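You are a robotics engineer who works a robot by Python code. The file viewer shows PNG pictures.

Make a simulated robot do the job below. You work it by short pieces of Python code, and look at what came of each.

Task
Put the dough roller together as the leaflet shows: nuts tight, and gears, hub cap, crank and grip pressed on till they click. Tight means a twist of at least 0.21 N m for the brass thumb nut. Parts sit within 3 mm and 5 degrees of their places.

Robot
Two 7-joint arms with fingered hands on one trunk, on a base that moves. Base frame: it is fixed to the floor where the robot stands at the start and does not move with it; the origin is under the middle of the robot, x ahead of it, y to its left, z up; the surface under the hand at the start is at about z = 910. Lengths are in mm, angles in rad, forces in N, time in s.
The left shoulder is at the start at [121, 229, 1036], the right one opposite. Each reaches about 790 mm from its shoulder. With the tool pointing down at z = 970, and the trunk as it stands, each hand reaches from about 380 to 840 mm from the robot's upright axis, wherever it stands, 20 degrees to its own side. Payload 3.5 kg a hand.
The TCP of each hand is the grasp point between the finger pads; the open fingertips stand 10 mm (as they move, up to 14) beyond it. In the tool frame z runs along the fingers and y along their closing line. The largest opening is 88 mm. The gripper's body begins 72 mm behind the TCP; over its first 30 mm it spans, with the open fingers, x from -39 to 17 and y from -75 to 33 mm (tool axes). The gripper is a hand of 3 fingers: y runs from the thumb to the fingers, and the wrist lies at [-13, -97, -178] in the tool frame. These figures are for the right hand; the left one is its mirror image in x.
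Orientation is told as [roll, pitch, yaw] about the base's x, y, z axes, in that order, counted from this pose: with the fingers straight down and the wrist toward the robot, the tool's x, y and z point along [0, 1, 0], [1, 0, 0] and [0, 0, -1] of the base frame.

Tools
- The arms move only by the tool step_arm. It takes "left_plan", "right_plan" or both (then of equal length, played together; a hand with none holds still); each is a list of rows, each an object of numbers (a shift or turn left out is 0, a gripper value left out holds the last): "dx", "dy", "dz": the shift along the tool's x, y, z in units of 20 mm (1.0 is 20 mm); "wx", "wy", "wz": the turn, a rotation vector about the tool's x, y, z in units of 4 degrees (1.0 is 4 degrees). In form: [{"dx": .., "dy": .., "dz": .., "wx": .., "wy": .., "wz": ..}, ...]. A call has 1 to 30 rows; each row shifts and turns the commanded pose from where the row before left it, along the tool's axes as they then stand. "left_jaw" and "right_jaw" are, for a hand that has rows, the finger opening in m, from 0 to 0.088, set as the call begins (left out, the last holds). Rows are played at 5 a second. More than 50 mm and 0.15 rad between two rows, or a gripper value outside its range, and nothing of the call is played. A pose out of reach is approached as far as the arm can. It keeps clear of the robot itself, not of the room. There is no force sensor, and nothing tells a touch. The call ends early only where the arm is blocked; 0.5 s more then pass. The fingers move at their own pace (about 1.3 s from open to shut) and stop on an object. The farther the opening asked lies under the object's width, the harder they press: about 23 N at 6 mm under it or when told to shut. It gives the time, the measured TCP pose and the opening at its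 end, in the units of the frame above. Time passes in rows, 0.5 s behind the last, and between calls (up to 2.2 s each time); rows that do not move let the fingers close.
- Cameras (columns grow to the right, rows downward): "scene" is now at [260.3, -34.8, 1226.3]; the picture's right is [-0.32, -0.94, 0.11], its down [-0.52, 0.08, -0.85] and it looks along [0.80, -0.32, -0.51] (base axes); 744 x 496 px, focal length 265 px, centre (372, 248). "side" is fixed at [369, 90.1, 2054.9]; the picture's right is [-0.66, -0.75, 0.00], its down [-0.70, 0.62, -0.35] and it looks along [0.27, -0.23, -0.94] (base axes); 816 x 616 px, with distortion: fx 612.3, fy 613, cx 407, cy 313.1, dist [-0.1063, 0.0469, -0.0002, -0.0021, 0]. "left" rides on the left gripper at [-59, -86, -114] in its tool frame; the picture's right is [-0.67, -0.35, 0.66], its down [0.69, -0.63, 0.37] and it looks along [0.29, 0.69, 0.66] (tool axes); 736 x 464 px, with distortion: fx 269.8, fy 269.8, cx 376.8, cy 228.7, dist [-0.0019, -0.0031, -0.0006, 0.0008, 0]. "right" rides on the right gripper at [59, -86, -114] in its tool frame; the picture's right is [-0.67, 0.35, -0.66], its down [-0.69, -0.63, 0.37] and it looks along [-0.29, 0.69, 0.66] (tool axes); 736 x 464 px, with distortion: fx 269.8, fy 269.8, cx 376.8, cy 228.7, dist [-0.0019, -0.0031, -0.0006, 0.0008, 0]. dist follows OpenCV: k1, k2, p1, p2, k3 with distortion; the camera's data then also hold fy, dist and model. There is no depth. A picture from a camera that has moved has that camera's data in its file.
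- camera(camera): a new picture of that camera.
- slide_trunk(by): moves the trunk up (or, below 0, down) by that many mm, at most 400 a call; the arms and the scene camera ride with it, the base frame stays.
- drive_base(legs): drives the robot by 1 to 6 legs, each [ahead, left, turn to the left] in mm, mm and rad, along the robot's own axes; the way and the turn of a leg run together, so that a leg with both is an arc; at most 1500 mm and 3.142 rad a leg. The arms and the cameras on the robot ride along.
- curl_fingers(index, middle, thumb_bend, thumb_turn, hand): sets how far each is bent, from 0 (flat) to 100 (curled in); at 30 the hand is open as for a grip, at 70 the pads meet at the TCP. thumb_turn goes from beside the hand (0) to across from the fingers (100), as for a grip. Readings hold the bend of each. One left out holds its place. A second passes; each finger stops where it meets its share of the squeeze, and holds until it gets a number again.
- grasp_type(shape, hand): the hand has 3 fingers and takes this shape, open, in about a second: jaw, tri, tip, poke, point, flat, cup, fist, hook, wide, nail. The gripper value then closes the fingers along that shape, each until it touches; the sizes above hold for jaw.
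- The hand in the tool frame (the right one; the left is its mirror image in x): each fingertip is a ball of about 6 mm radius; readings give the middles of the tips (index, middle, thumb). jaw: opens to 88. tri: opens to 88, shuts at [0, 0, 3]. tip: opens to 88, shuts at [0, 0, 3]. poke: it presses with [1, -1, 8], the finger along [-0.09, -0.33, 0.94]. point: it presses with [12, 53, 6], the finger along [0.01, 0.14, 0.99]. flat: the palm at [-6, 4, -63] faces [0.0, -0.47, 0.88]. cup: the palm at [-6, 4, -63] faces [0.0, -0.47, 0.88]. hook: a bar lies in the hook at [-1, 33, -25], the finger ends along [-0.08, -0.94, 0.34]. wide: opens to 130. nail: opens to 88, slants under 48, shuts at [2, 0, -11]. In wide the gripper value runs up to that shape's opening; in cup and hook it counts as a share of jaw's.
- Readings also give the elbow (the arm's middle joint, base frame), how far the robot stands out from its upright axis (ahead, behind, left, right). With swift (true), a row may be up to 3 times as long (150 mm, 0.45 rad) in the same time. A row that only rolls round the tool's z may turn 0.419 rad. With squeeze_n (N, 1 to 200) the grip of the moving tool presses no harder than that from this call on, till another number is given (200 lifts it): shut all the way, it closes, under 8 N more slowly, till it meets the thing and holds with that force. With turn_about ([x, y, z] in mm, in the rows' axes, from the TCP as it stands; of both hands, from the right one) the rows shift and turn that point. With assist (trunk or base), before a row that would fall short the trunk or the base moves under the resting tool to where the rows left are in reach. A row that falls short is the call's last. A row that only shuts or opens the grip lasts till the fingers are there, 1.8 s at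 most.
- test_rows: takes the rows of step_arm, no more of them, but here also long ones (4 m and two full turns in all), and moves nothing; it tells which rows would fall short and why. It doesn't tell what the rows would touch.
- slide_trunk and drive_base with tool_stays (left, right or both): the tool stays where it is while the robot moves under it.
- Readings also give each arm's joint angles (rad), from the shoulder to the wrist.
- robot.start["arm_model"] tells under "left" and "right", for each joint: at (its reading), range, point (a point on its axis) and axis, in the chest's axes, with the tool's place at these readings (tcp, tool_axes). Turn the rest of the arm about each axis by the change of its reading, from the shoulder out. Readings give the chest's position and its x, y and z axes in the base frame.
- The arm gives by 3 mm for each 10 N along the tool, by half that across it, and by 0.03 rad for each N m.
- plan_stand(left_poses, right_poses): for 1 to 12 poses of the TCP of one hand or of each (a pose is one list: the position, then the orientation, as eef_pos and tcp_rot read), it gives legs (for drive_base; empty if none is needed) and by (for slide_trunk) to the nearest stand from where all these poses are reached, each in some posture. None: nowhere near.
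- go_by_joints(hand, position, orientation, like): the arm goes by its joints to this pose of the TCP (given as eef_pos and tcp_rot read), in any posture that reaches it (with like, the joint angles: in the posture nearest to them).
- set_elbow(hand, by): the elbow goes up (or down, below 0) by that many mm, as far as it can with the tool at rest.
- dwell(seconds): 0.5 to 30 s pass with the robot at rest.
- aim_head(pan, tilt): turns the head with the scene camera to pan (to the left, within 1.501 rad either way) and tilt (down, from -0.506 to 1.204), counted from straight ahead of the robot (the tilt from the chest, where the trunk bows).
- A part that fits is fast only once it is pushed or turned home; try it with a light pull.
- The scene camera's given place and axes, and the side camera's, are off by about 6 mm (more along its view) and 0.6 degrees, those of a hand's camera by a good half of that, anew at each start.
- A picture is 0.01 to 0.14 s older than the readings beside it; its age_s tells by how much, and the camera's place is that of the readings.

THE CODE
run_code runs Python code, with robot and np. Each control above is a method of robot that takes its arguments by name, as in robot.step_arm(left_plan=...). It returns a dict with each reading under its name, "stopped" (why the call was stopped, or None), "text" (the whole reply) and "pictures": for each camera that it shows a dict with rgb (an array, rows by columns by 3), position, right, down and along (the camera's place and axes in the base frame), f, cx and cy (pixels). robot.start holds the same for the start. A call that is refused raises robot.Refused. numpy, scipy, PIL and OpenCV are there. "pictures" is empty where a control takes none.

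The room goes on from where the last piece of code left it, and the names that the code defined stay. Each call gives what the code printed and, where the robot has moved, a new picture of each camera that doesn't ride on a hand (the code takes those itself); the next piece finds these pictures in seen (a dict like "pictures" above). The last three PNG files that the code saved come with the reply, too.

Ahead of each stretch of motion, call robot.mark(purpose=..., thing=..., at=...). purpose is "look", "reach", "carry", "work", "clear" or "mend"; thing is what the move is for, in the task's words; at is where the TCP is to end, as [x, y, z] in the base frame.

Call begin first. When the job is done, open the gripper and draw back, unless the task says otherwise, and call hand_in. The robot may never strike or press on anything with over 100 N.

Request:
begin()

```text
The code runs in /workdir/runs/start0.
t: 0.0
left_eef_pos: [467.2, 17.9, 1249.5]
left_tcp_rot: [0.0, 0.0, -0.001]
left_gripper_width: 87.6
left_shape: jaw
left_bend: [30.0, 30.0, 30.0, 97.0]
left_fingertips: [[-4.9, 49.0, 1.8], [9.4, 49.5, 2.5], [-0.1, -50.1, 1.0]]
left_joint angles: [2.864, 0.817, -1.471, 1.295, 2.648, -2.183, 1.868]
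left_elbow: [281.9, 267.3, 1290.4]
right_eef_pos: [378.3, -414.9, 1197.6]
right_tcp_rot: [0.001, 0.0, 0.0]
right_gripper_width: 87.4
right_shape: jaw
right_bend: [30.0, 30.0, 30.0, 97.0]
right_fingertips: [[4.6, 49.3, 2.0], [-8.5, 50.3, 3.0], [-0.3, -50.1, 0.6]]
right_joint angles: [-0.101, 1.951, 1.527, 1.59, 2.873, -2.609, 1.503]
right_elbow: [152.2, -508.5, 1132.1]
trunk travel left (down, up): [-104.0, 350.0]
robot x, y, heading: [2.0, -4.4, 0.002]
stands out: [531.0, 241.0, 330.0, 573.0]
chest position: [69.4, -0.9, 1013.7]
chest axes: [[0.9476, 0.0005, -0.3196], [0.0, 1.0, 0.0014], [0.3196, -0.0014, 0.9476]]
head pan, tilt: [-0.34, 0.234]
at 0 s; pictures: scene, side
```

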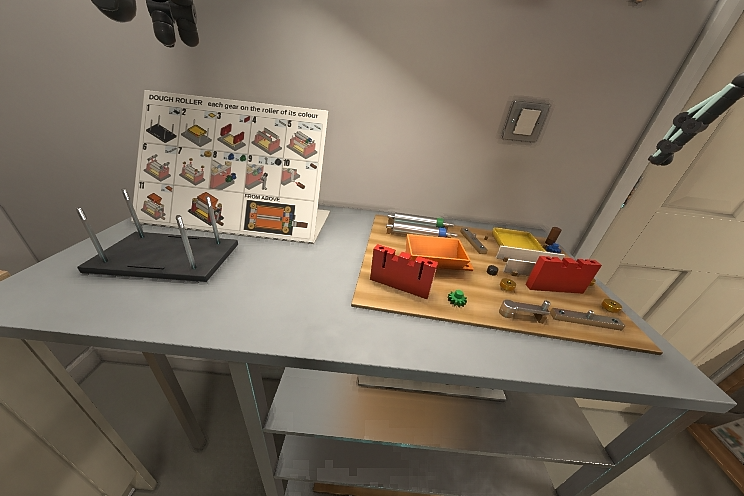

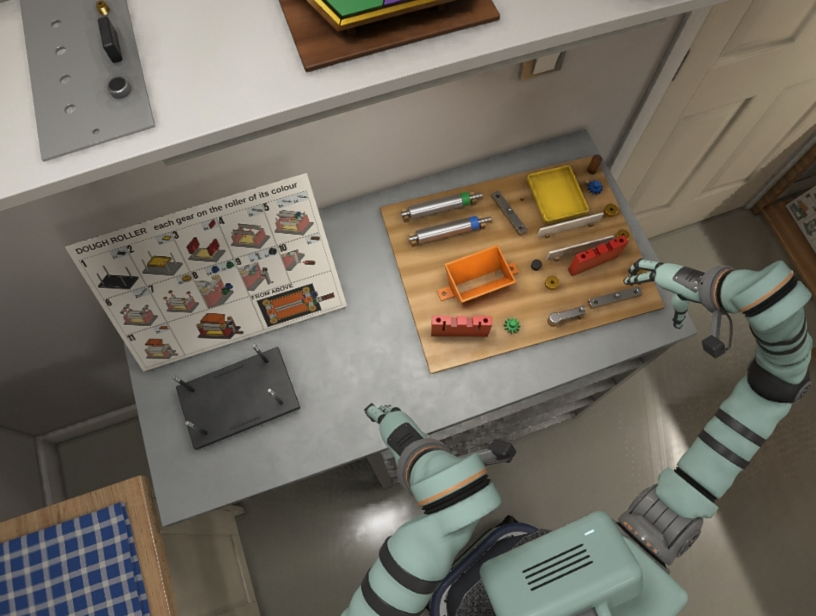

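```python
import os, json
from PIL import Image
print(os.getcwd())
print(robot.start.keys())
for k,v in robot.start.items():
    if k not in('pictures',): print(k, v)
for c,p in robot.start['pictures'].items():
    print(c,{k:(v if k!='rgb' else v.shape) for k,v in p.items()})
def crop(p,box,s,name):
    im=Image.fromarray(p['rgb'] if isinstance(p,dict) else p).crop(box)
    im=im.resize((int(im.width*s),int(im.height*s)),Image.LANCZOS); im.save(name)
S=robot.start['pictures']
crop(S['scene'],(125,80,340,250),6,'a.png')
crop(S['side'],(60,165,360,380),5,'b.png')
crop(S['side'],(370,140,680,385),5,'c.png')
```

```text
/workdir/runs/start0
dict_keys(['stopped', 'text', 't', 'left_eef_pos', 'left_tcp_rot', 'left_gripper_width', 'left_shape', 'left_bend', 'left_fingertips', 'left_joint angles', 'left_elbow', 'right_eef_pos', 'right_tcp_rot', 'right_gripper_width', 'right_shape', 'right_bend', 'right_fingertips', 'right_joint angles', 'right_elbow', 'trunk travel left (down, up)', 'robot x, y, heading', 'stands out', 'chest position', 'chest axes', 'head pan, tilt', 'pictures', 'arm_model'])
stopped None
text t: 0.0
left_eef_pos: [467.2, 17.9, 1249.5]
left_tcp_rot: [0.0, 0.0, -0.001]
left_gripper_width: 87.6
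left_shape: jaw
left_bend: [30.0, 30.0, 30.0, 97.0]
left_fingertips: [[-4.9, 49.0, 1.8], [9.4, 49.5, 2.5], [-0.1, -50.1, 1.0]]
left_joint angles: [2.864, 0.817, -1.471, 1.295, 2.648, -2.183, 1.868]
left_elbow: [281.9, 267.3, 1290.4]
right_eef_pos: [378.3, -414.9, 1197.6]
right_tcp_rot: [0.001, 0.0, 0.0]
right_gripper_width: 87.4
right_shape: jaw
right_bend: [30.0, 30.0, 30.0, 97.0]
right_fingertips: [[4.6, 49.3, 2.0], [-8.5, 50.3, 3.0], [-0.3, -50.1, 0.6]]
right_joint angles: [-0.101, 1.951, 1.527, 1.59, 2.873, -2.609, 1.503]
right_elbow: [152.2, -508.5, 1132.1]
trunk travel left (down, up): [-104.0, 350.0]
robot x, y, heading: [2.0, -4.4, 0.002]
stands out: [531.0, 241.0, 330.0, 573.0]
chest position: [69.4, -0.9, 1013.7]
chest axes: [[0.9476, 0.0005, -0.3196], [0.0, 1.0, 0.0014], [0.3196, -0.0014, 0.9476]]
head pan, tilt: [-0.34, 0.234]
t 0.0
left_eef_pos [467.2, 17.9, 1249.5]
left_tcp_rot [0.0, 0.0, -0.001]
left_gripper_width 87.6
left_shape jaw
left_bend [30.0, 30.0, 30.0, 97.0]
left_fingertips [[-4.9, 49.0, 1.8], [9.4, 49.5, 2.5], [-0.1, -50.1, 1.0]]
left_joint angles [2.864, 0.817, -1.471, 1.295, 2.648, -2.183, 1.868]
left_elbow [281.9, 267.3, 1290.4]
right_eef_pos [378.3, -414.9, 1197.6]
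right_tcp_rot [0.001, 0.0, 0.0]
right_gripper_width 87.4
right_shape jaw
right_bend [30.0, 30.0, 30.0, 97.0]
right_fingertips [[4.6, 49.3, 2.0], [-8.5, 50.3, 3.0], [-0.3, -50.1, 0.6]]
right_joint angles [-0.101, 1.951, 1.527, 1.59, 2.873, -2.609, 1.503]
right_elbow [152.2, -508.5, 1132.1]
trunk travel left (down, up) [-104.0, 350.0]
robot x, y, heading [2.0, -4.4, 0.002]
stands out [531.0, 241.0, 330.0, 573.0]
chest position [69.4, -0.9, 1013.7]
chest axes [[0.9476, 0.0005, -0.3196], [0.0, 1.0, 0.0014], [0.3196, -0.0014, 0.9476]]
head pan, tilt [-0.34, 0.234]
arm_model {'left': {'at': [2.86426, 0.81716, -1.47166, 1.29538, 2.64714, -2.18358, 1.86733], 'range': [[-1.15192, 2.96706], [-0.40143, 2.56563], [-2.56563, 2.56563], [0.03491, 2.51327], [-2.86234, 2.86234], [-2.86234, 2.86234], [-3.00197, 3.00197]], 'point': [[36.3, 174.5, 0.1], [41.7, 230.4, 37.4], [62.9, 250.8, 122.8], [113.5, 270.4, 328.5], [128.9, 204.2, 396.2], [148.5, 34.0, 488.0], [194.0, 33.9, 457.1]], 'axis': [[0.0006, -0.9557, -0.2942], [-0.9627, -0.0801, 0.2584], [-0.2349, -0.2264, -0.9453], [0.9713, -0.0163, -0.2374], [-0.1008, 0.8757, -0.4723], [-0.8793, 0.252, -0.4041], [-0.8269, 0.0013, 0.5624]], 'slides': [False, False, False, False, False, False, False], 'tcp': [297.5, 21.0, 350.9], 'tool_axes': [[0.0, 1.0, -0.0025], [0.9468, 0.0008, 0.3219], [0.3219, -0.0023, -0.9468]]}, 'right': {'at': [-0.10158, 1.95128, 1.52699, 1.58912, 2.87264, -2.60857, 1.50325], 'range': [[-1.15192, 2.96706], [-0.40143, 2.56563], [-2.56563, 2.56563], [0.03491, 2.51327], [-2.86234, 2.86234], [-2.86234, 2.86234], [-3.00197, 3.00197]], 'point': [[36.1, -171.6, 0.6], [34.1, -238.9, 0.8], [34.7, -322.8, 34.4], [40.1, -507.7, 139.4], [53.3, -499.0, 234.0], [80.8, -423.9, 411.2], [126.3, -423.9, 380.3]], 'axis': [[-0.0015, -0.9549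, 0.2968], [-0.9952, 0.0305, 0.0934], [0.0064, -0.9281, 0.3723], [-0.9899, 0.0467, 0.1337], [0.1413, 0.3864, 0.9114], [0.8992, -0.0577, 0.4338], [0.8273, -0.0012, -0.5618]], 'slides': [False, False, False, False, False, False, False], 'tcp': [229.8, -411.5, 274.1], 'tool_axes': [[0.0002, 1.0, -0.0019], [0.9466, 0.0005, 0.3226], [0.3226, -0.0019, -0.9465]]}}
scene {'position': array([ 260.3,  -34.8, 1226.3]), 'right': array([-0.3158, -0.943 ,  0.1051]), 'down': array([-0.5177,  0.0784, -0.852 ]), 'along': array([ 0.7952, -0.3234, -0.5129]), 'f': 264.9, 'cx': 372.0, 'cy': 248.0, 'age_s': 0.053, 'rgb': (496, 744, 3)}
right {'position': array([ 292.4, -354. , 1310.8]), 'right': array([ 0.348 , -0.6716,  0.6541]), 'down': array([-0.63  , -0.6843, -0.3674]), 'along': array([ 0.6943, -0.2843, -0.6611]), 'f': 269.8, 'cx': 376.8, 'cy': 228.7, 'fy': 269.8, 'dist': array([-0.0019, -0.0031, -0.0006,  0.0008,  0.    ]), 'model': 'radial', 'age_s': 0.051, 'rgb': (464, 736, 3)}
left {'position': array([ 382.6,  -41.5, 1362.3]), 'right': array([-0.3483, -0.6697, -0.6559]), 'down': array([-0.6306,  0.6851, -0.3647]), 'along': array([ 0.6936,  0.2866, -0.661 ]), 'f': 269.8, 'cx': 376.8, 'cy': 228.7, 'fy': 269.8, 'dist': array([-0.0019, -0.0031, -0.0006,  0.0008,  0.    ]), 'model': 'radial', 'age_s': 0.026, 'rgb': (464, 736, 3)}
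side {'position': array([ 369. ,   90.1, 2054.9]), 'right': array([-0.6586, -0.7525,  0.    ]), 'down': array([-0.7041,  0.6162, -0.353 ]), 'along': array([ 0.2657, -0.2325, -0.9356]), 'f': 612.3, 'cx': 407.0, 'cy': 313.1, 'fy': 613.0, 'dist': array([-0.1063,  0.0469, -0.0002, -0.0021,  0.    ]), 'model': 'radial', 'age_s': 0.102, 'rgb': (616, 816, 3)}
at 0 s; pictures: a.png, b.png, c.png
```

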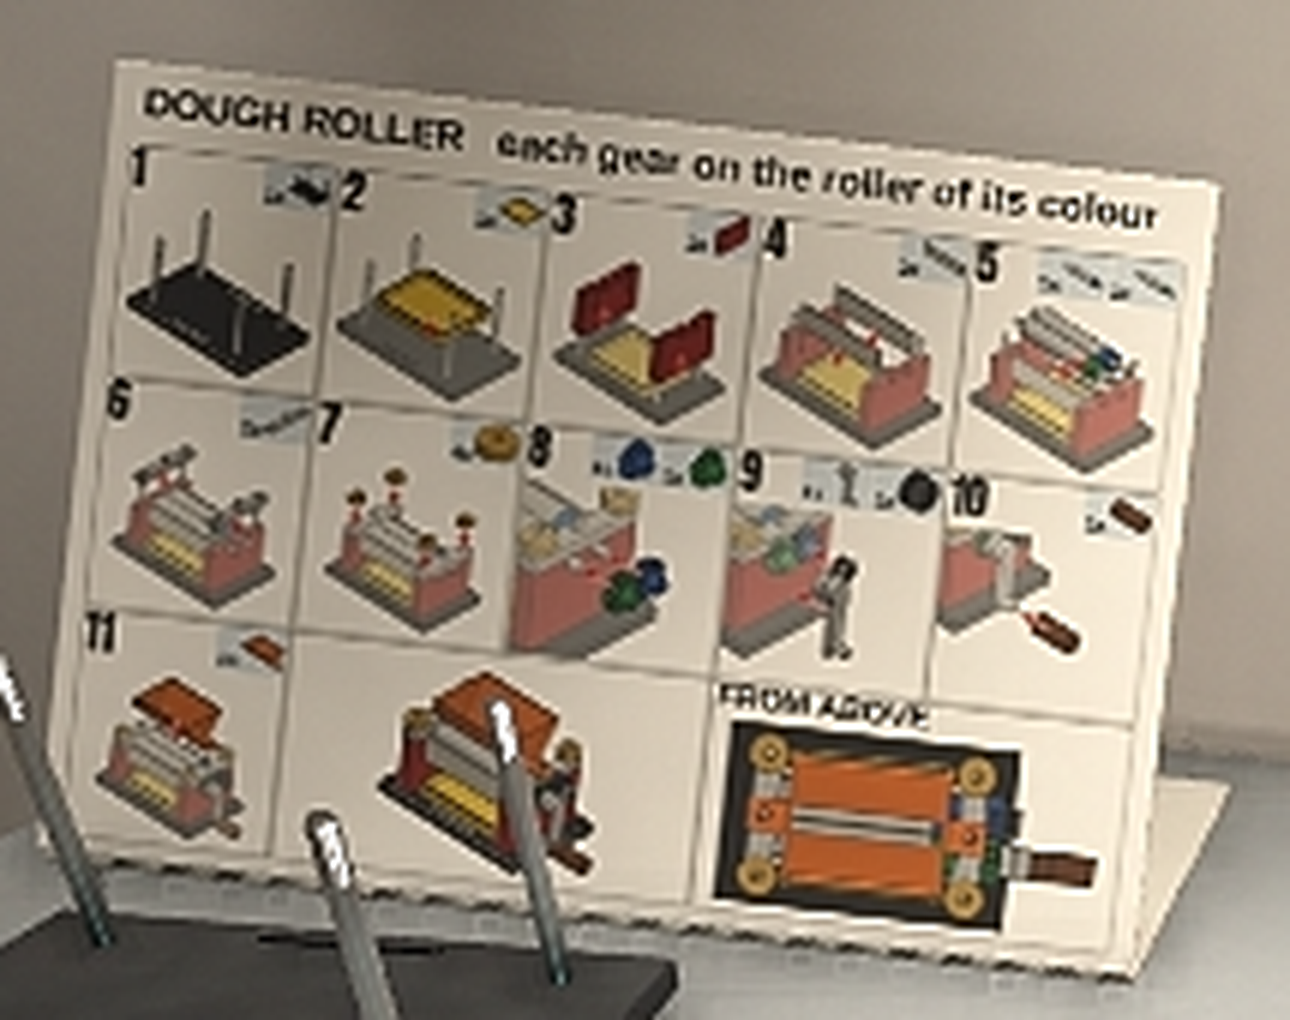

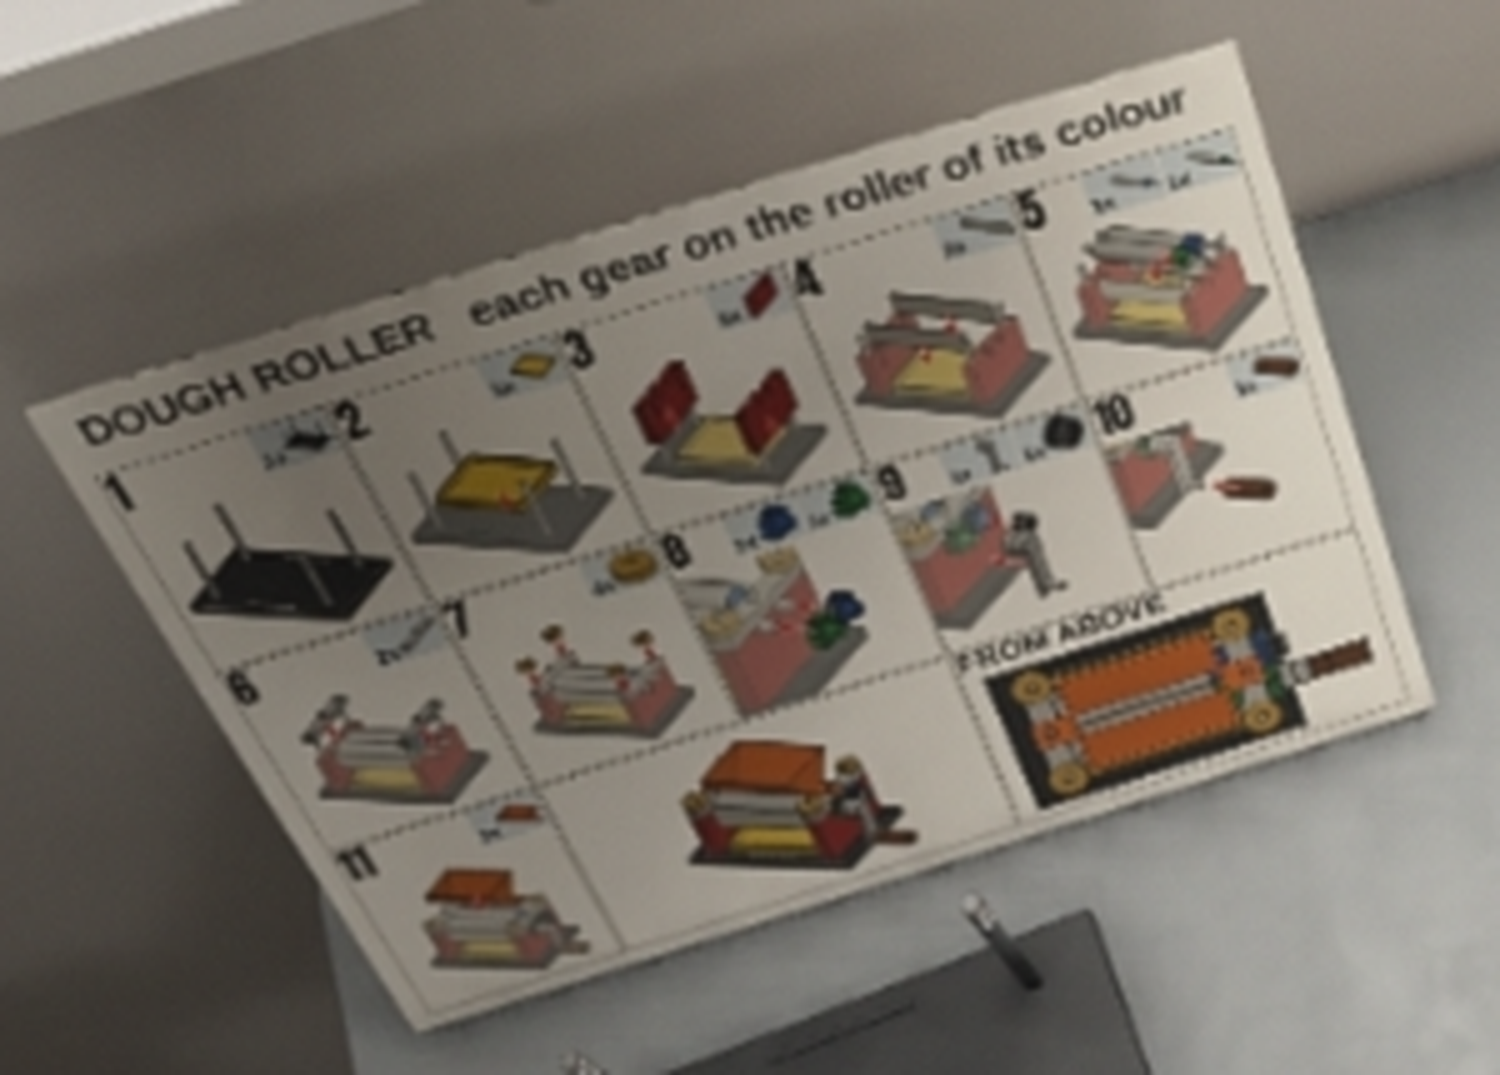

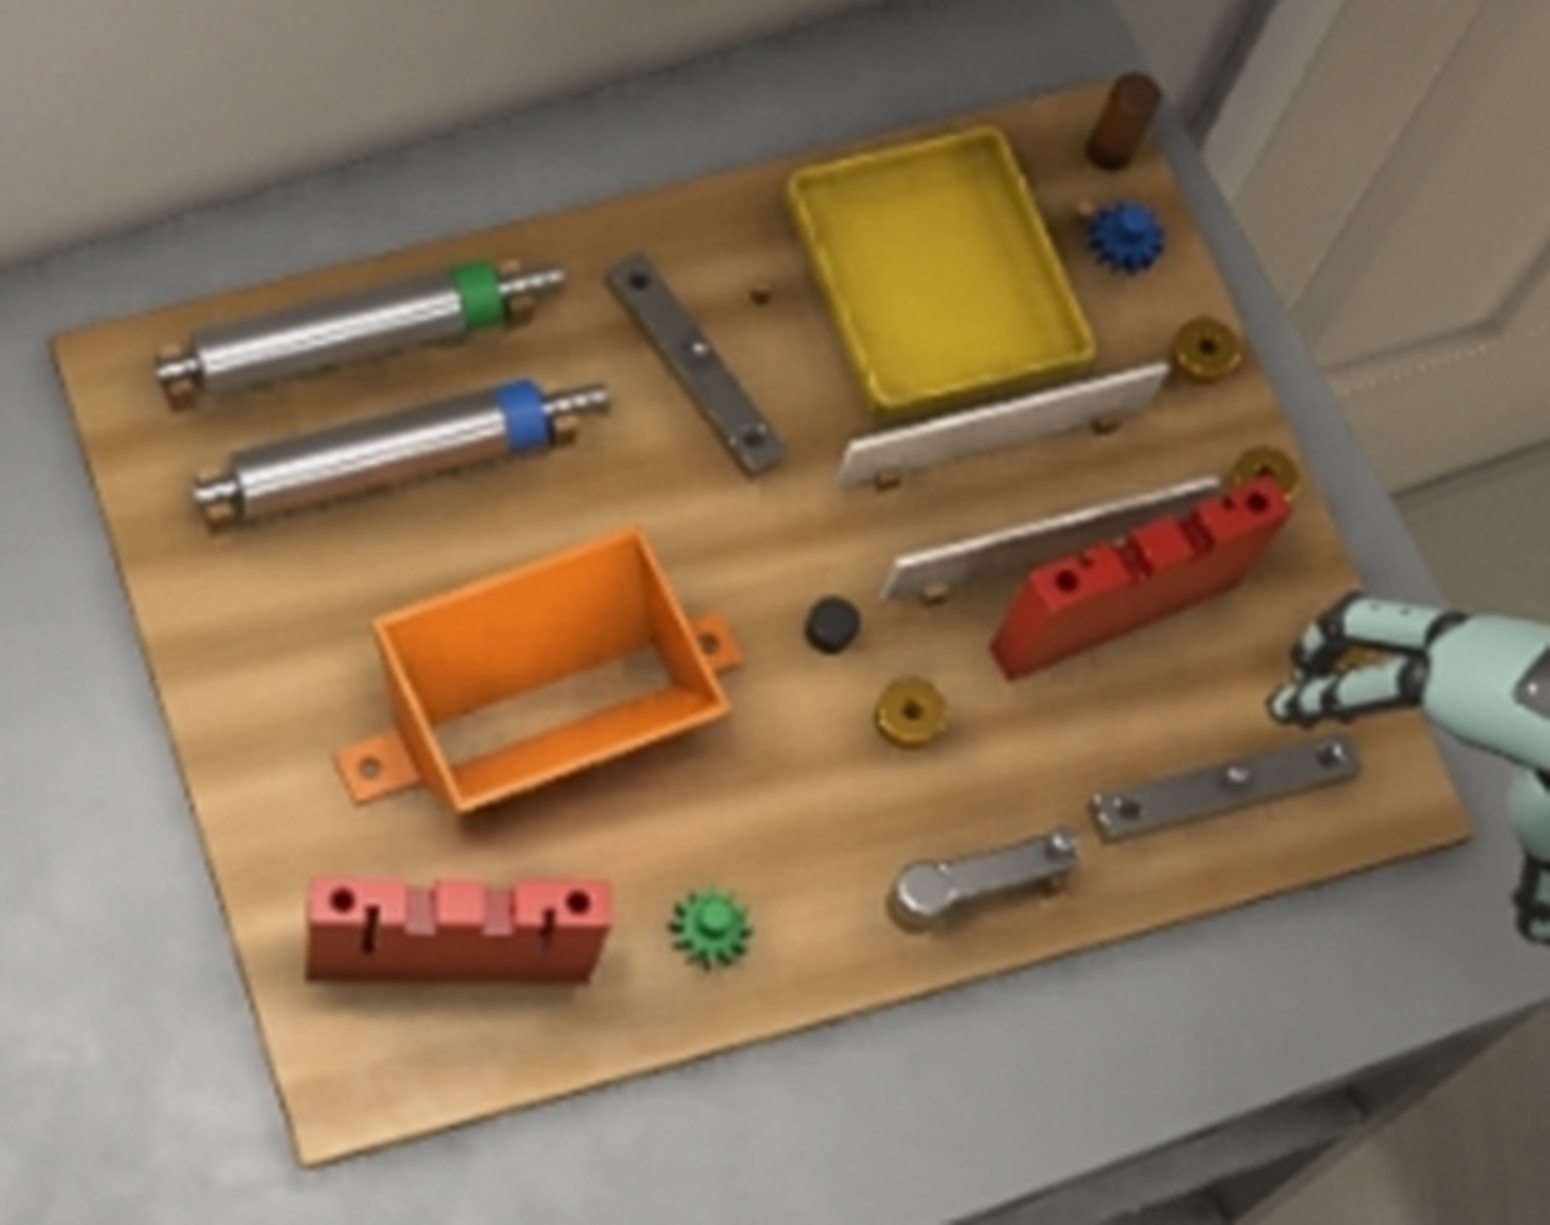

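```python
crop(S['left'],(0,0,736,464),2,'a.png')
crop(S['right'],(0,0,736,464),2,'b.png')
crop(S['scene'],(340,190,680,370),5,'c.png')
import time
print([m for m in dir(robot) if not m.startswith('_')])
```

```text
['Refused', 'start']
at 0 s; pictures: a.png, b.png, c.png
```

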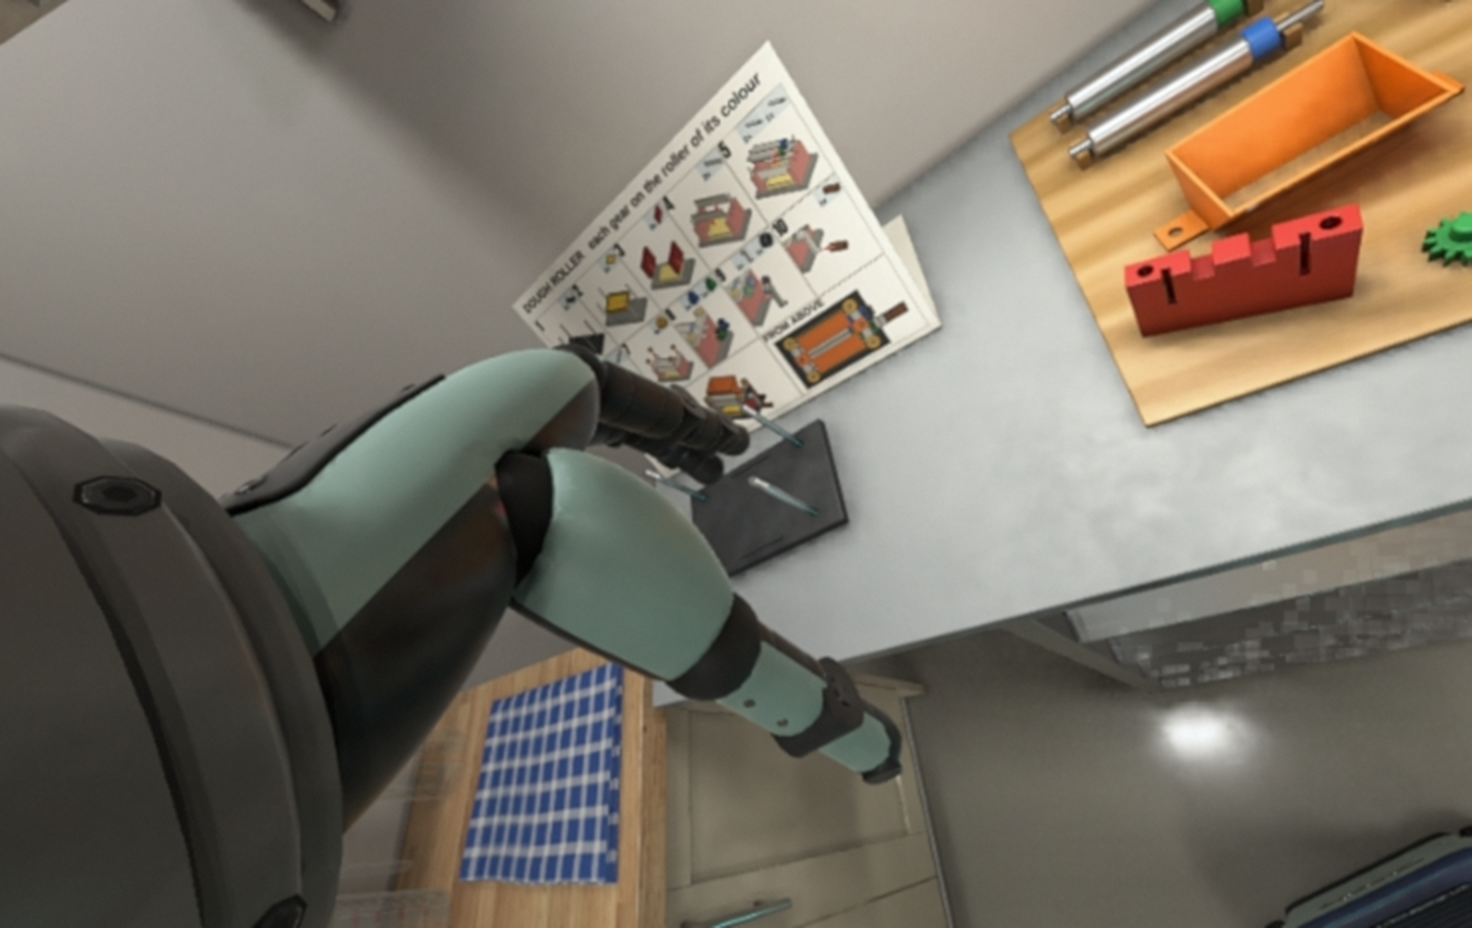

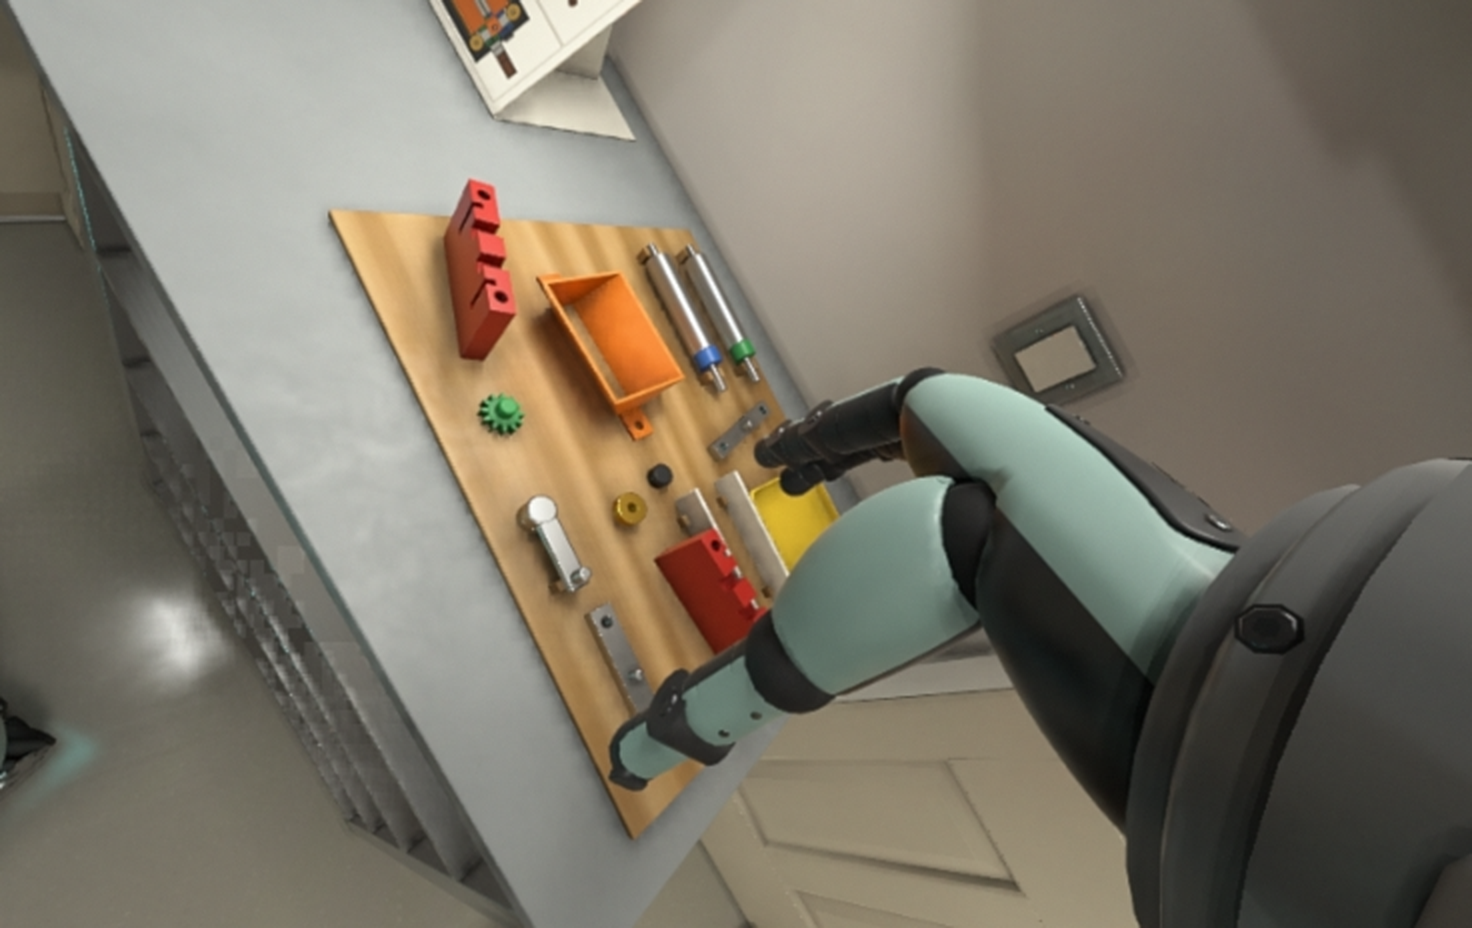

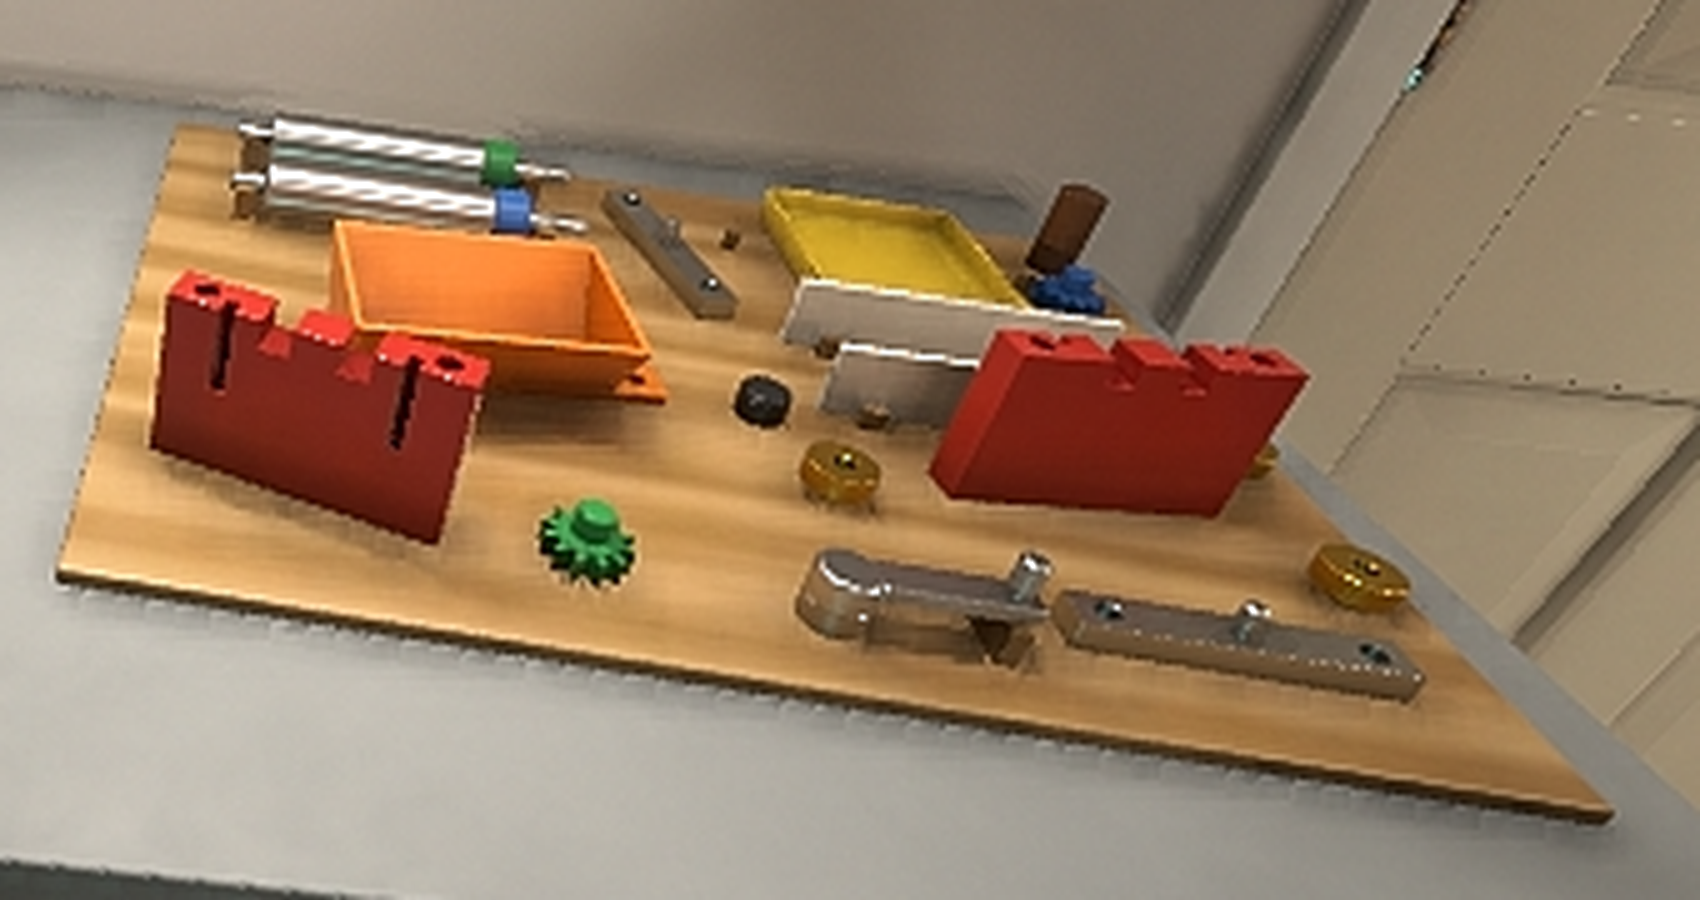

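```python
lib = r'''
import numpy as np, cv2, pickle, os
from PIL import Image, ImageDraw
from scipy.spatial.transform import Rotation as Rot, Slerp
from scipy.optimize import least_squares
np.set_printoptions(precision=2,suppress=True,linewidth=160)
A=lambda *a: np.array(a[0] if len(a)==1 else a,float)
def unit(v): v=np.array(v,float); return v/np.linalg.norm(v)
def camR(p):
    M=np.array([p['right'],p['down'],p['along']]).T
    u,s,vt=np.linalg.svd(M); return u@vt
def Kd(p):
    K=np.array([[p['f'],0,p['cx']],[0,p.get('fy',p['f']),p['cy']],[0,0,1.]])
    return K,np.array(p.get('dist',np.zeros(5)),float)
def proj(p,X):
    X=np.array(X,float); sh=X.shape[:-1]; X=X.reshape(-1,3)
    c=(X-p['position'])@camR(p); K,d=Kd(p)
    z=np.where(c[:,2]>1e-3,c[:,2],1e-3)
    x=c[:,0]/z; y=c[:,1]/z; r2=np.minimum(x*x+y*y,6)
    k=1+d[0]*r2+d[1]*r2**2+d[4]*r2**3
    xd=x*k+2*d[2]*x*y+d[3]*(r2+2*x*x); yd=y*k+d[2]*(r2+2*y*y)+2*d[3]*x*y
    return np.stack([K[0,0]*xd+K[0,2],K[1,1]*yd+K[1,2]],-1).reshape(sh+(2,))
def ray(p,uv):
    K,d=Kd(p)
    n=cv2.undistortPointsIter(np.array(uv,float).reshape(-1,1,2),K,d,None,None,(3,50,1e-10)).reshape(2)
    return unit(camR(p)@A(n[0],n[1],1))
def onz(p,uv,z):
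    r=ray(p,uv); return p['position']+r*(z-p['position'][2])/r[2]
def onplane(p,uv,P,n):
    r=ray(p,uv); return p['position']+r*((A(P)-p['position'])@n)/(r@n)
def tri(obs):
    M=np.zeros((3,3));b=np.zeros(3)
    for p,uv in obs:
        r=ray(p,uv);Q=np.eye(3)-np.outer(r,r);M+=Q;b+=Q@p['position']
    X=np.linalg.solve(M,b)
    X=least_squares(lambda X:np.concatenate([proj(p,X)-uv for p,uv in obs]),X).x
    return X,[np.round(proj(p,X)-uv,1) for p,uv in obs]
def zoom(p,box,s,name=None,grid=10,pts=None,lines=None,gam=1.0):
    # pixel-index coordinates; ticks on the border
    x0,y0,x1,y1=[int(round(b)) for b in box]
    rgb=p['rgb']
    if gam!=1: rgb=(255*(rgb/255.)**gam).astype(np.uint8)
    im=Image.fromarray(rgb).crop((x0,y0,x1,y1)).resize((int((x1-x0)*s),int((y1-y0)*s)),Image.BICUBIC)
    d=ImageDraw.Draw(im); f=lambda u,v:((u-x0+.5)*s,(v-y0+.5)*s)
    if grid:
        for u in range((x0//grid+1)*grid,x1,grid):
            a=f(u,0)[0]; d.line([(a,0),(a,8)],fill=(255,255,0)); d.text((a+2,8),str(u),fill=(255,255,0))
            for v in range((y0//grid+1)*grid,y1,grid):
                b=f(0,v)[1]; d.point([(a,b),(a+1,b),(a-1,b),(a,b+1),(a,b-1)],fill=(0,255,255))
        for v in range((y0//grid+1)*grid,y1,grid):
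            b=f(0,v)[1]; d.line([(0,b),(8,b)],fill=(255,255,0)); d.text((10,b-5),str(v),fill=(255,255,0))
    for L in (lines or []):
        col=(0,255,0)
        if isinstance(L,tuple) and len(L)==2 and isinstance(L[1],tuple): L,col=L
        uv=proj(p,L); d.line([f(*q) for q in uv],fill=col,width=1)
    for X in (pts if pts is not None else []):
        q=proj(p,X) if len(X)==3 else X; a,b=f(*q); d.line([(a-5,b),(a+5,b)],fill=(255,0,255)); d.line([(a,b-5),(a,b+5)],fill=(255,0,255))
    if name: im.save(name)
    return im
def rect(p,O,ex,ey,ur,vr,s,name=None,grid=10,gam=1.0,lines=None):
    # plane view: column along ex from ur[0], row along -ey from vr[1]
    O,ex,ey=A(O),A(ex),A(ey)
    us=ur[0]+(np.arange(int((ur[1]-ur[0])*s))+.5)/s; vs=vr[1]-(np.arange(int((vr[1]-vr[0])*s))+.5)/s
    X=O+us[None,:,None]*ex+vs[:,None,None]*ey
    uv=proj(p,X).astype(np.float32)
    rgb=cv2.remap(p['rgb'],uv[...,0],uv[...,1],cv2.INTER_CUBIC)
    if gam!=1: rgb=(255*(rgb/255.)**gam).astype(np.uint8)
    im=Image.fromarray(rgb); d=ImageDraw.Draw(im)
    if grid:
        U=np.arange(np.ceil(ur[0]/grid)*grid,ur[1],grid);V=np.arange(np.ceil(vr[0]/grid)*grid,vr[1],grid)
        for u in U:
            a=(u-ur[0])*s; d.text((a+2,2),'%g'%u,fill=(255,255,0)); d.line([(a,0),(a,8)],fill=(255,255,0))
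            for v in V:
                b=(vr[1]-v)*s; d.point([(a,b),(a+1,b),(a-1,b),(a,b+1),(a,b-1)],fill=(0,255,255))
        for v in V:
            b=(vr[1]-v)*s; d.text((10,b-5),'%g'%v,fill=(255,255,0)); d.line([(0,b),(8,b)],fill=(255,255,0))
    for L in (lines or []):
        d.line([((u-ur[0])*s,(vr[1]-v)*s) for u,v in L],fill=(0,255,0))
    if name: im.save(name)
    return im
def tile(ims,name,cols=None):
    cols=cols or len(ims); rows=[ims[i:i+cols] for i in range(0,len(ims),cols)]
    W=max(sum(i.width+4 for i in r) for r in rows);H=sum(max(i.height for i in r)+4 for r in rows)
    o=Image.new('RGB',(W,H));y=0
    for r in rows:
        x=0
        for i in r: o.paste(i,(x,y)); x+=i.width+4
        y+=max(i.height for i in r)+4
    o.save(name)
R0=np.array([[0,1,0],[1,0,0],[0,0,-1.]]).T
def rpy2R(r): return Rot.from_euler('xyz',r).as_matrix()@R0
def R2rpy(R): return Rot.from_matrix(R@R0.T).as_euler('xyz')
def rv(v): return Rot.from_rotvec(v).as_matrix()
def Rz(deg): return rv([0,0,np.radians(deg)])
'''
open('lib.py','w').write(lib); exec(lib)
rect(S['side'],(0,0,910),(0,-1,0),(1,0,0),(-500,700),(200,1150),1.3,'a.png',grid=50)
rect(S['scene'],(0,0,910),(0,-1,0),(1,0,0),(-500,700),(200,1150),1.3,'b.png',grid=50)
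```

```text
at 0 s; pictures: a.png, b.png
```

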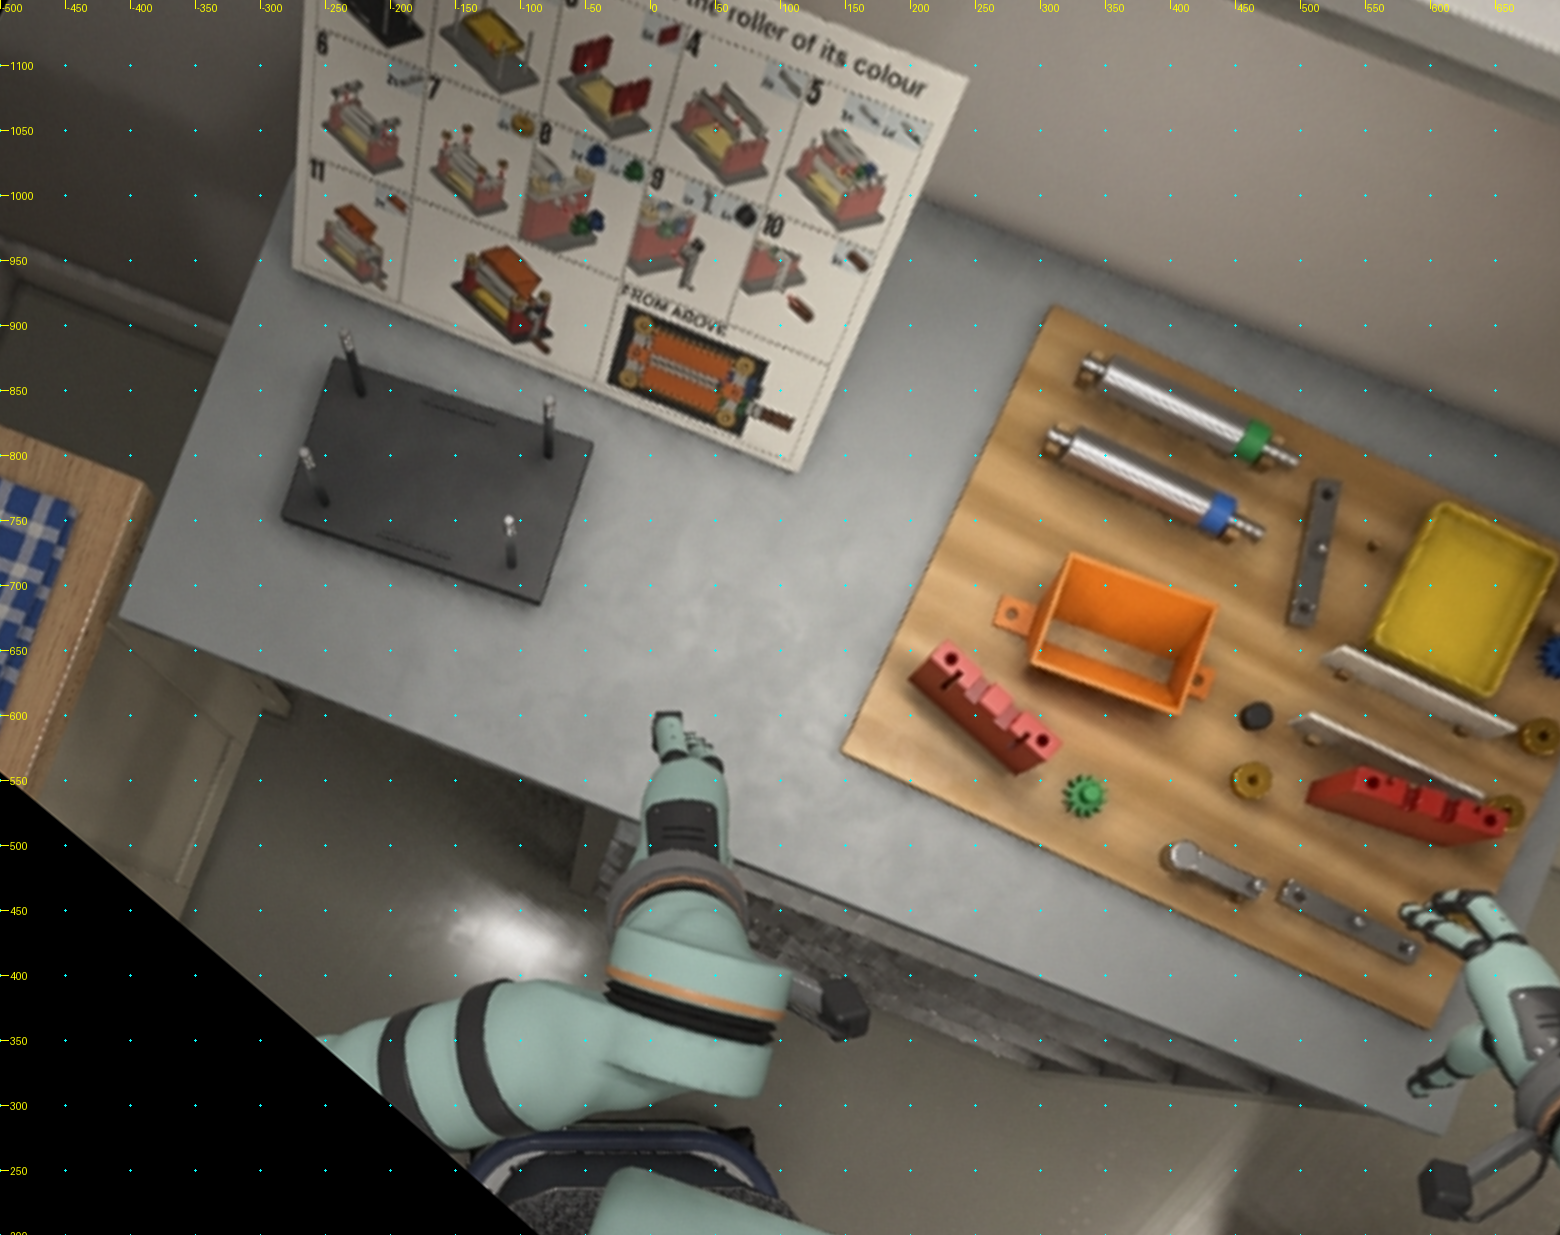

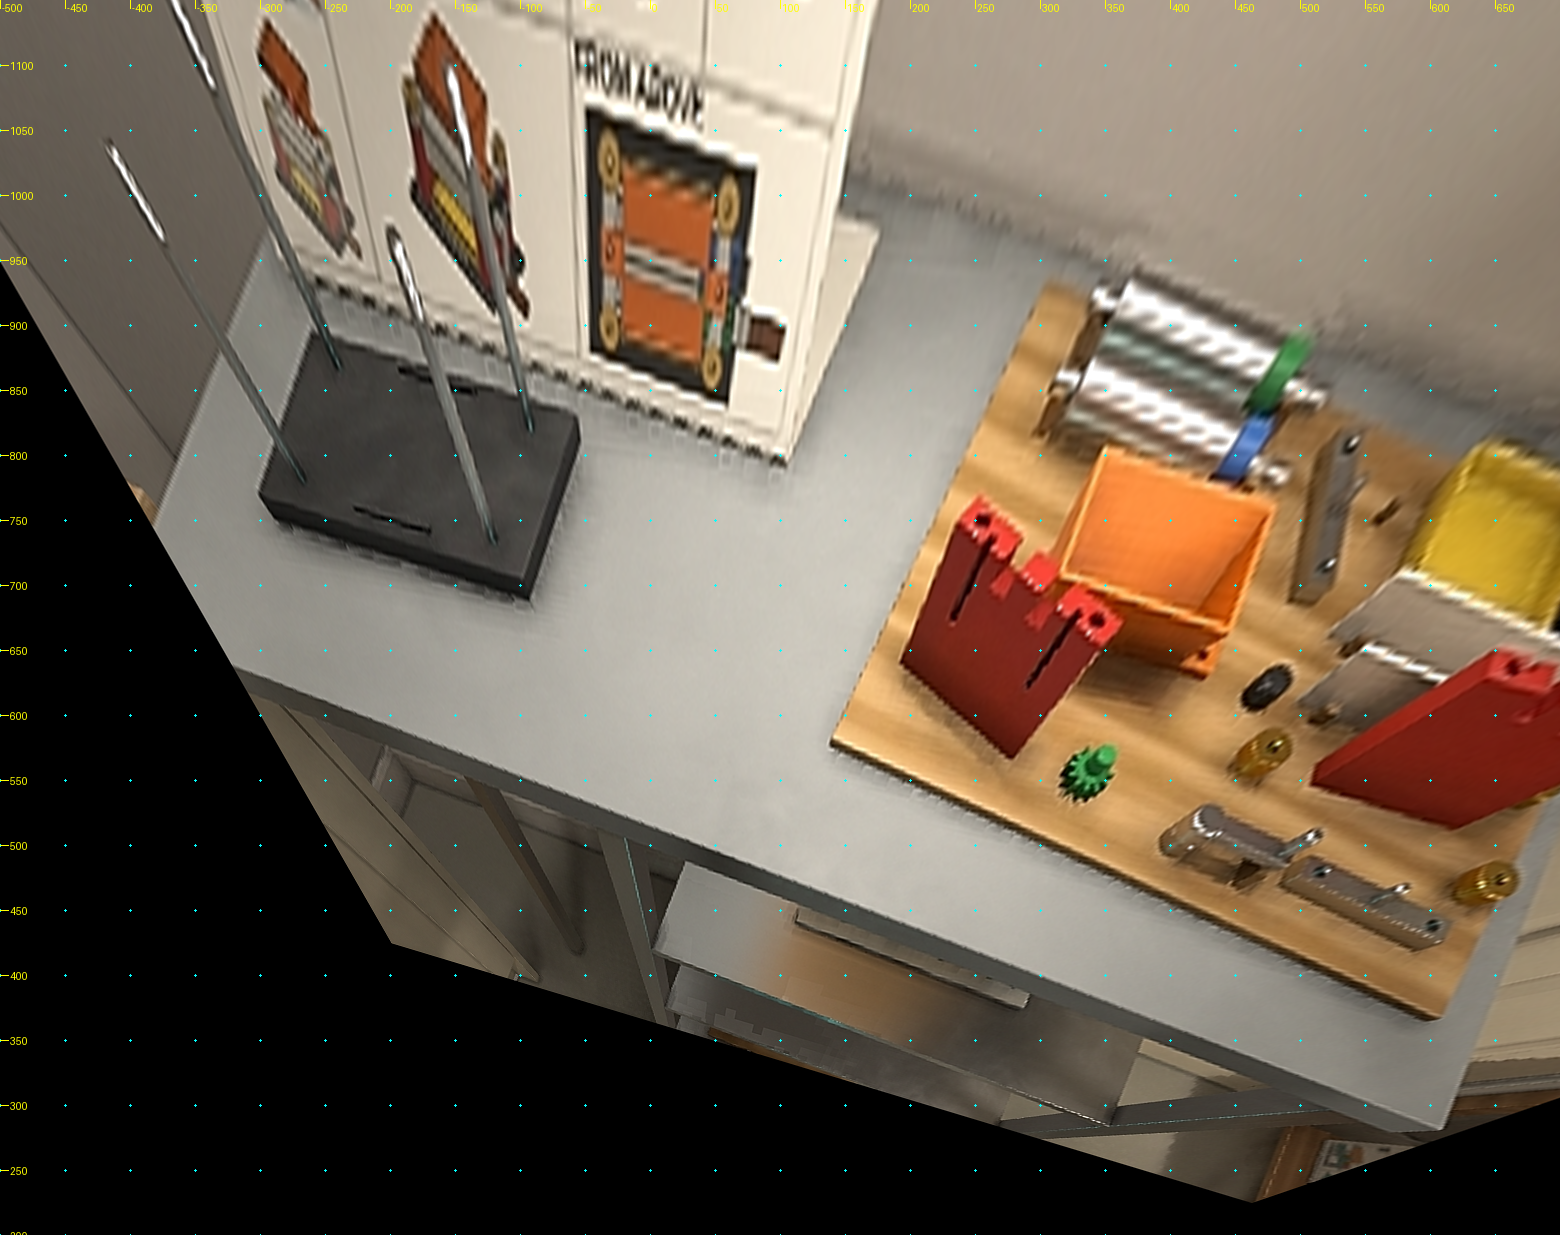

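```python
zoom(S['scene'],(70,180,250,290),9,'a.png',gam=0.7)
zoom(S['side'],(165,335,310,455),10,'b.png',gam=0.7)
zoom(S['left'],(310,190,440,300),10,'c.png',gam=0.7)
```

```text
at 0 s; pictures: a.png, b.png, c.png
```

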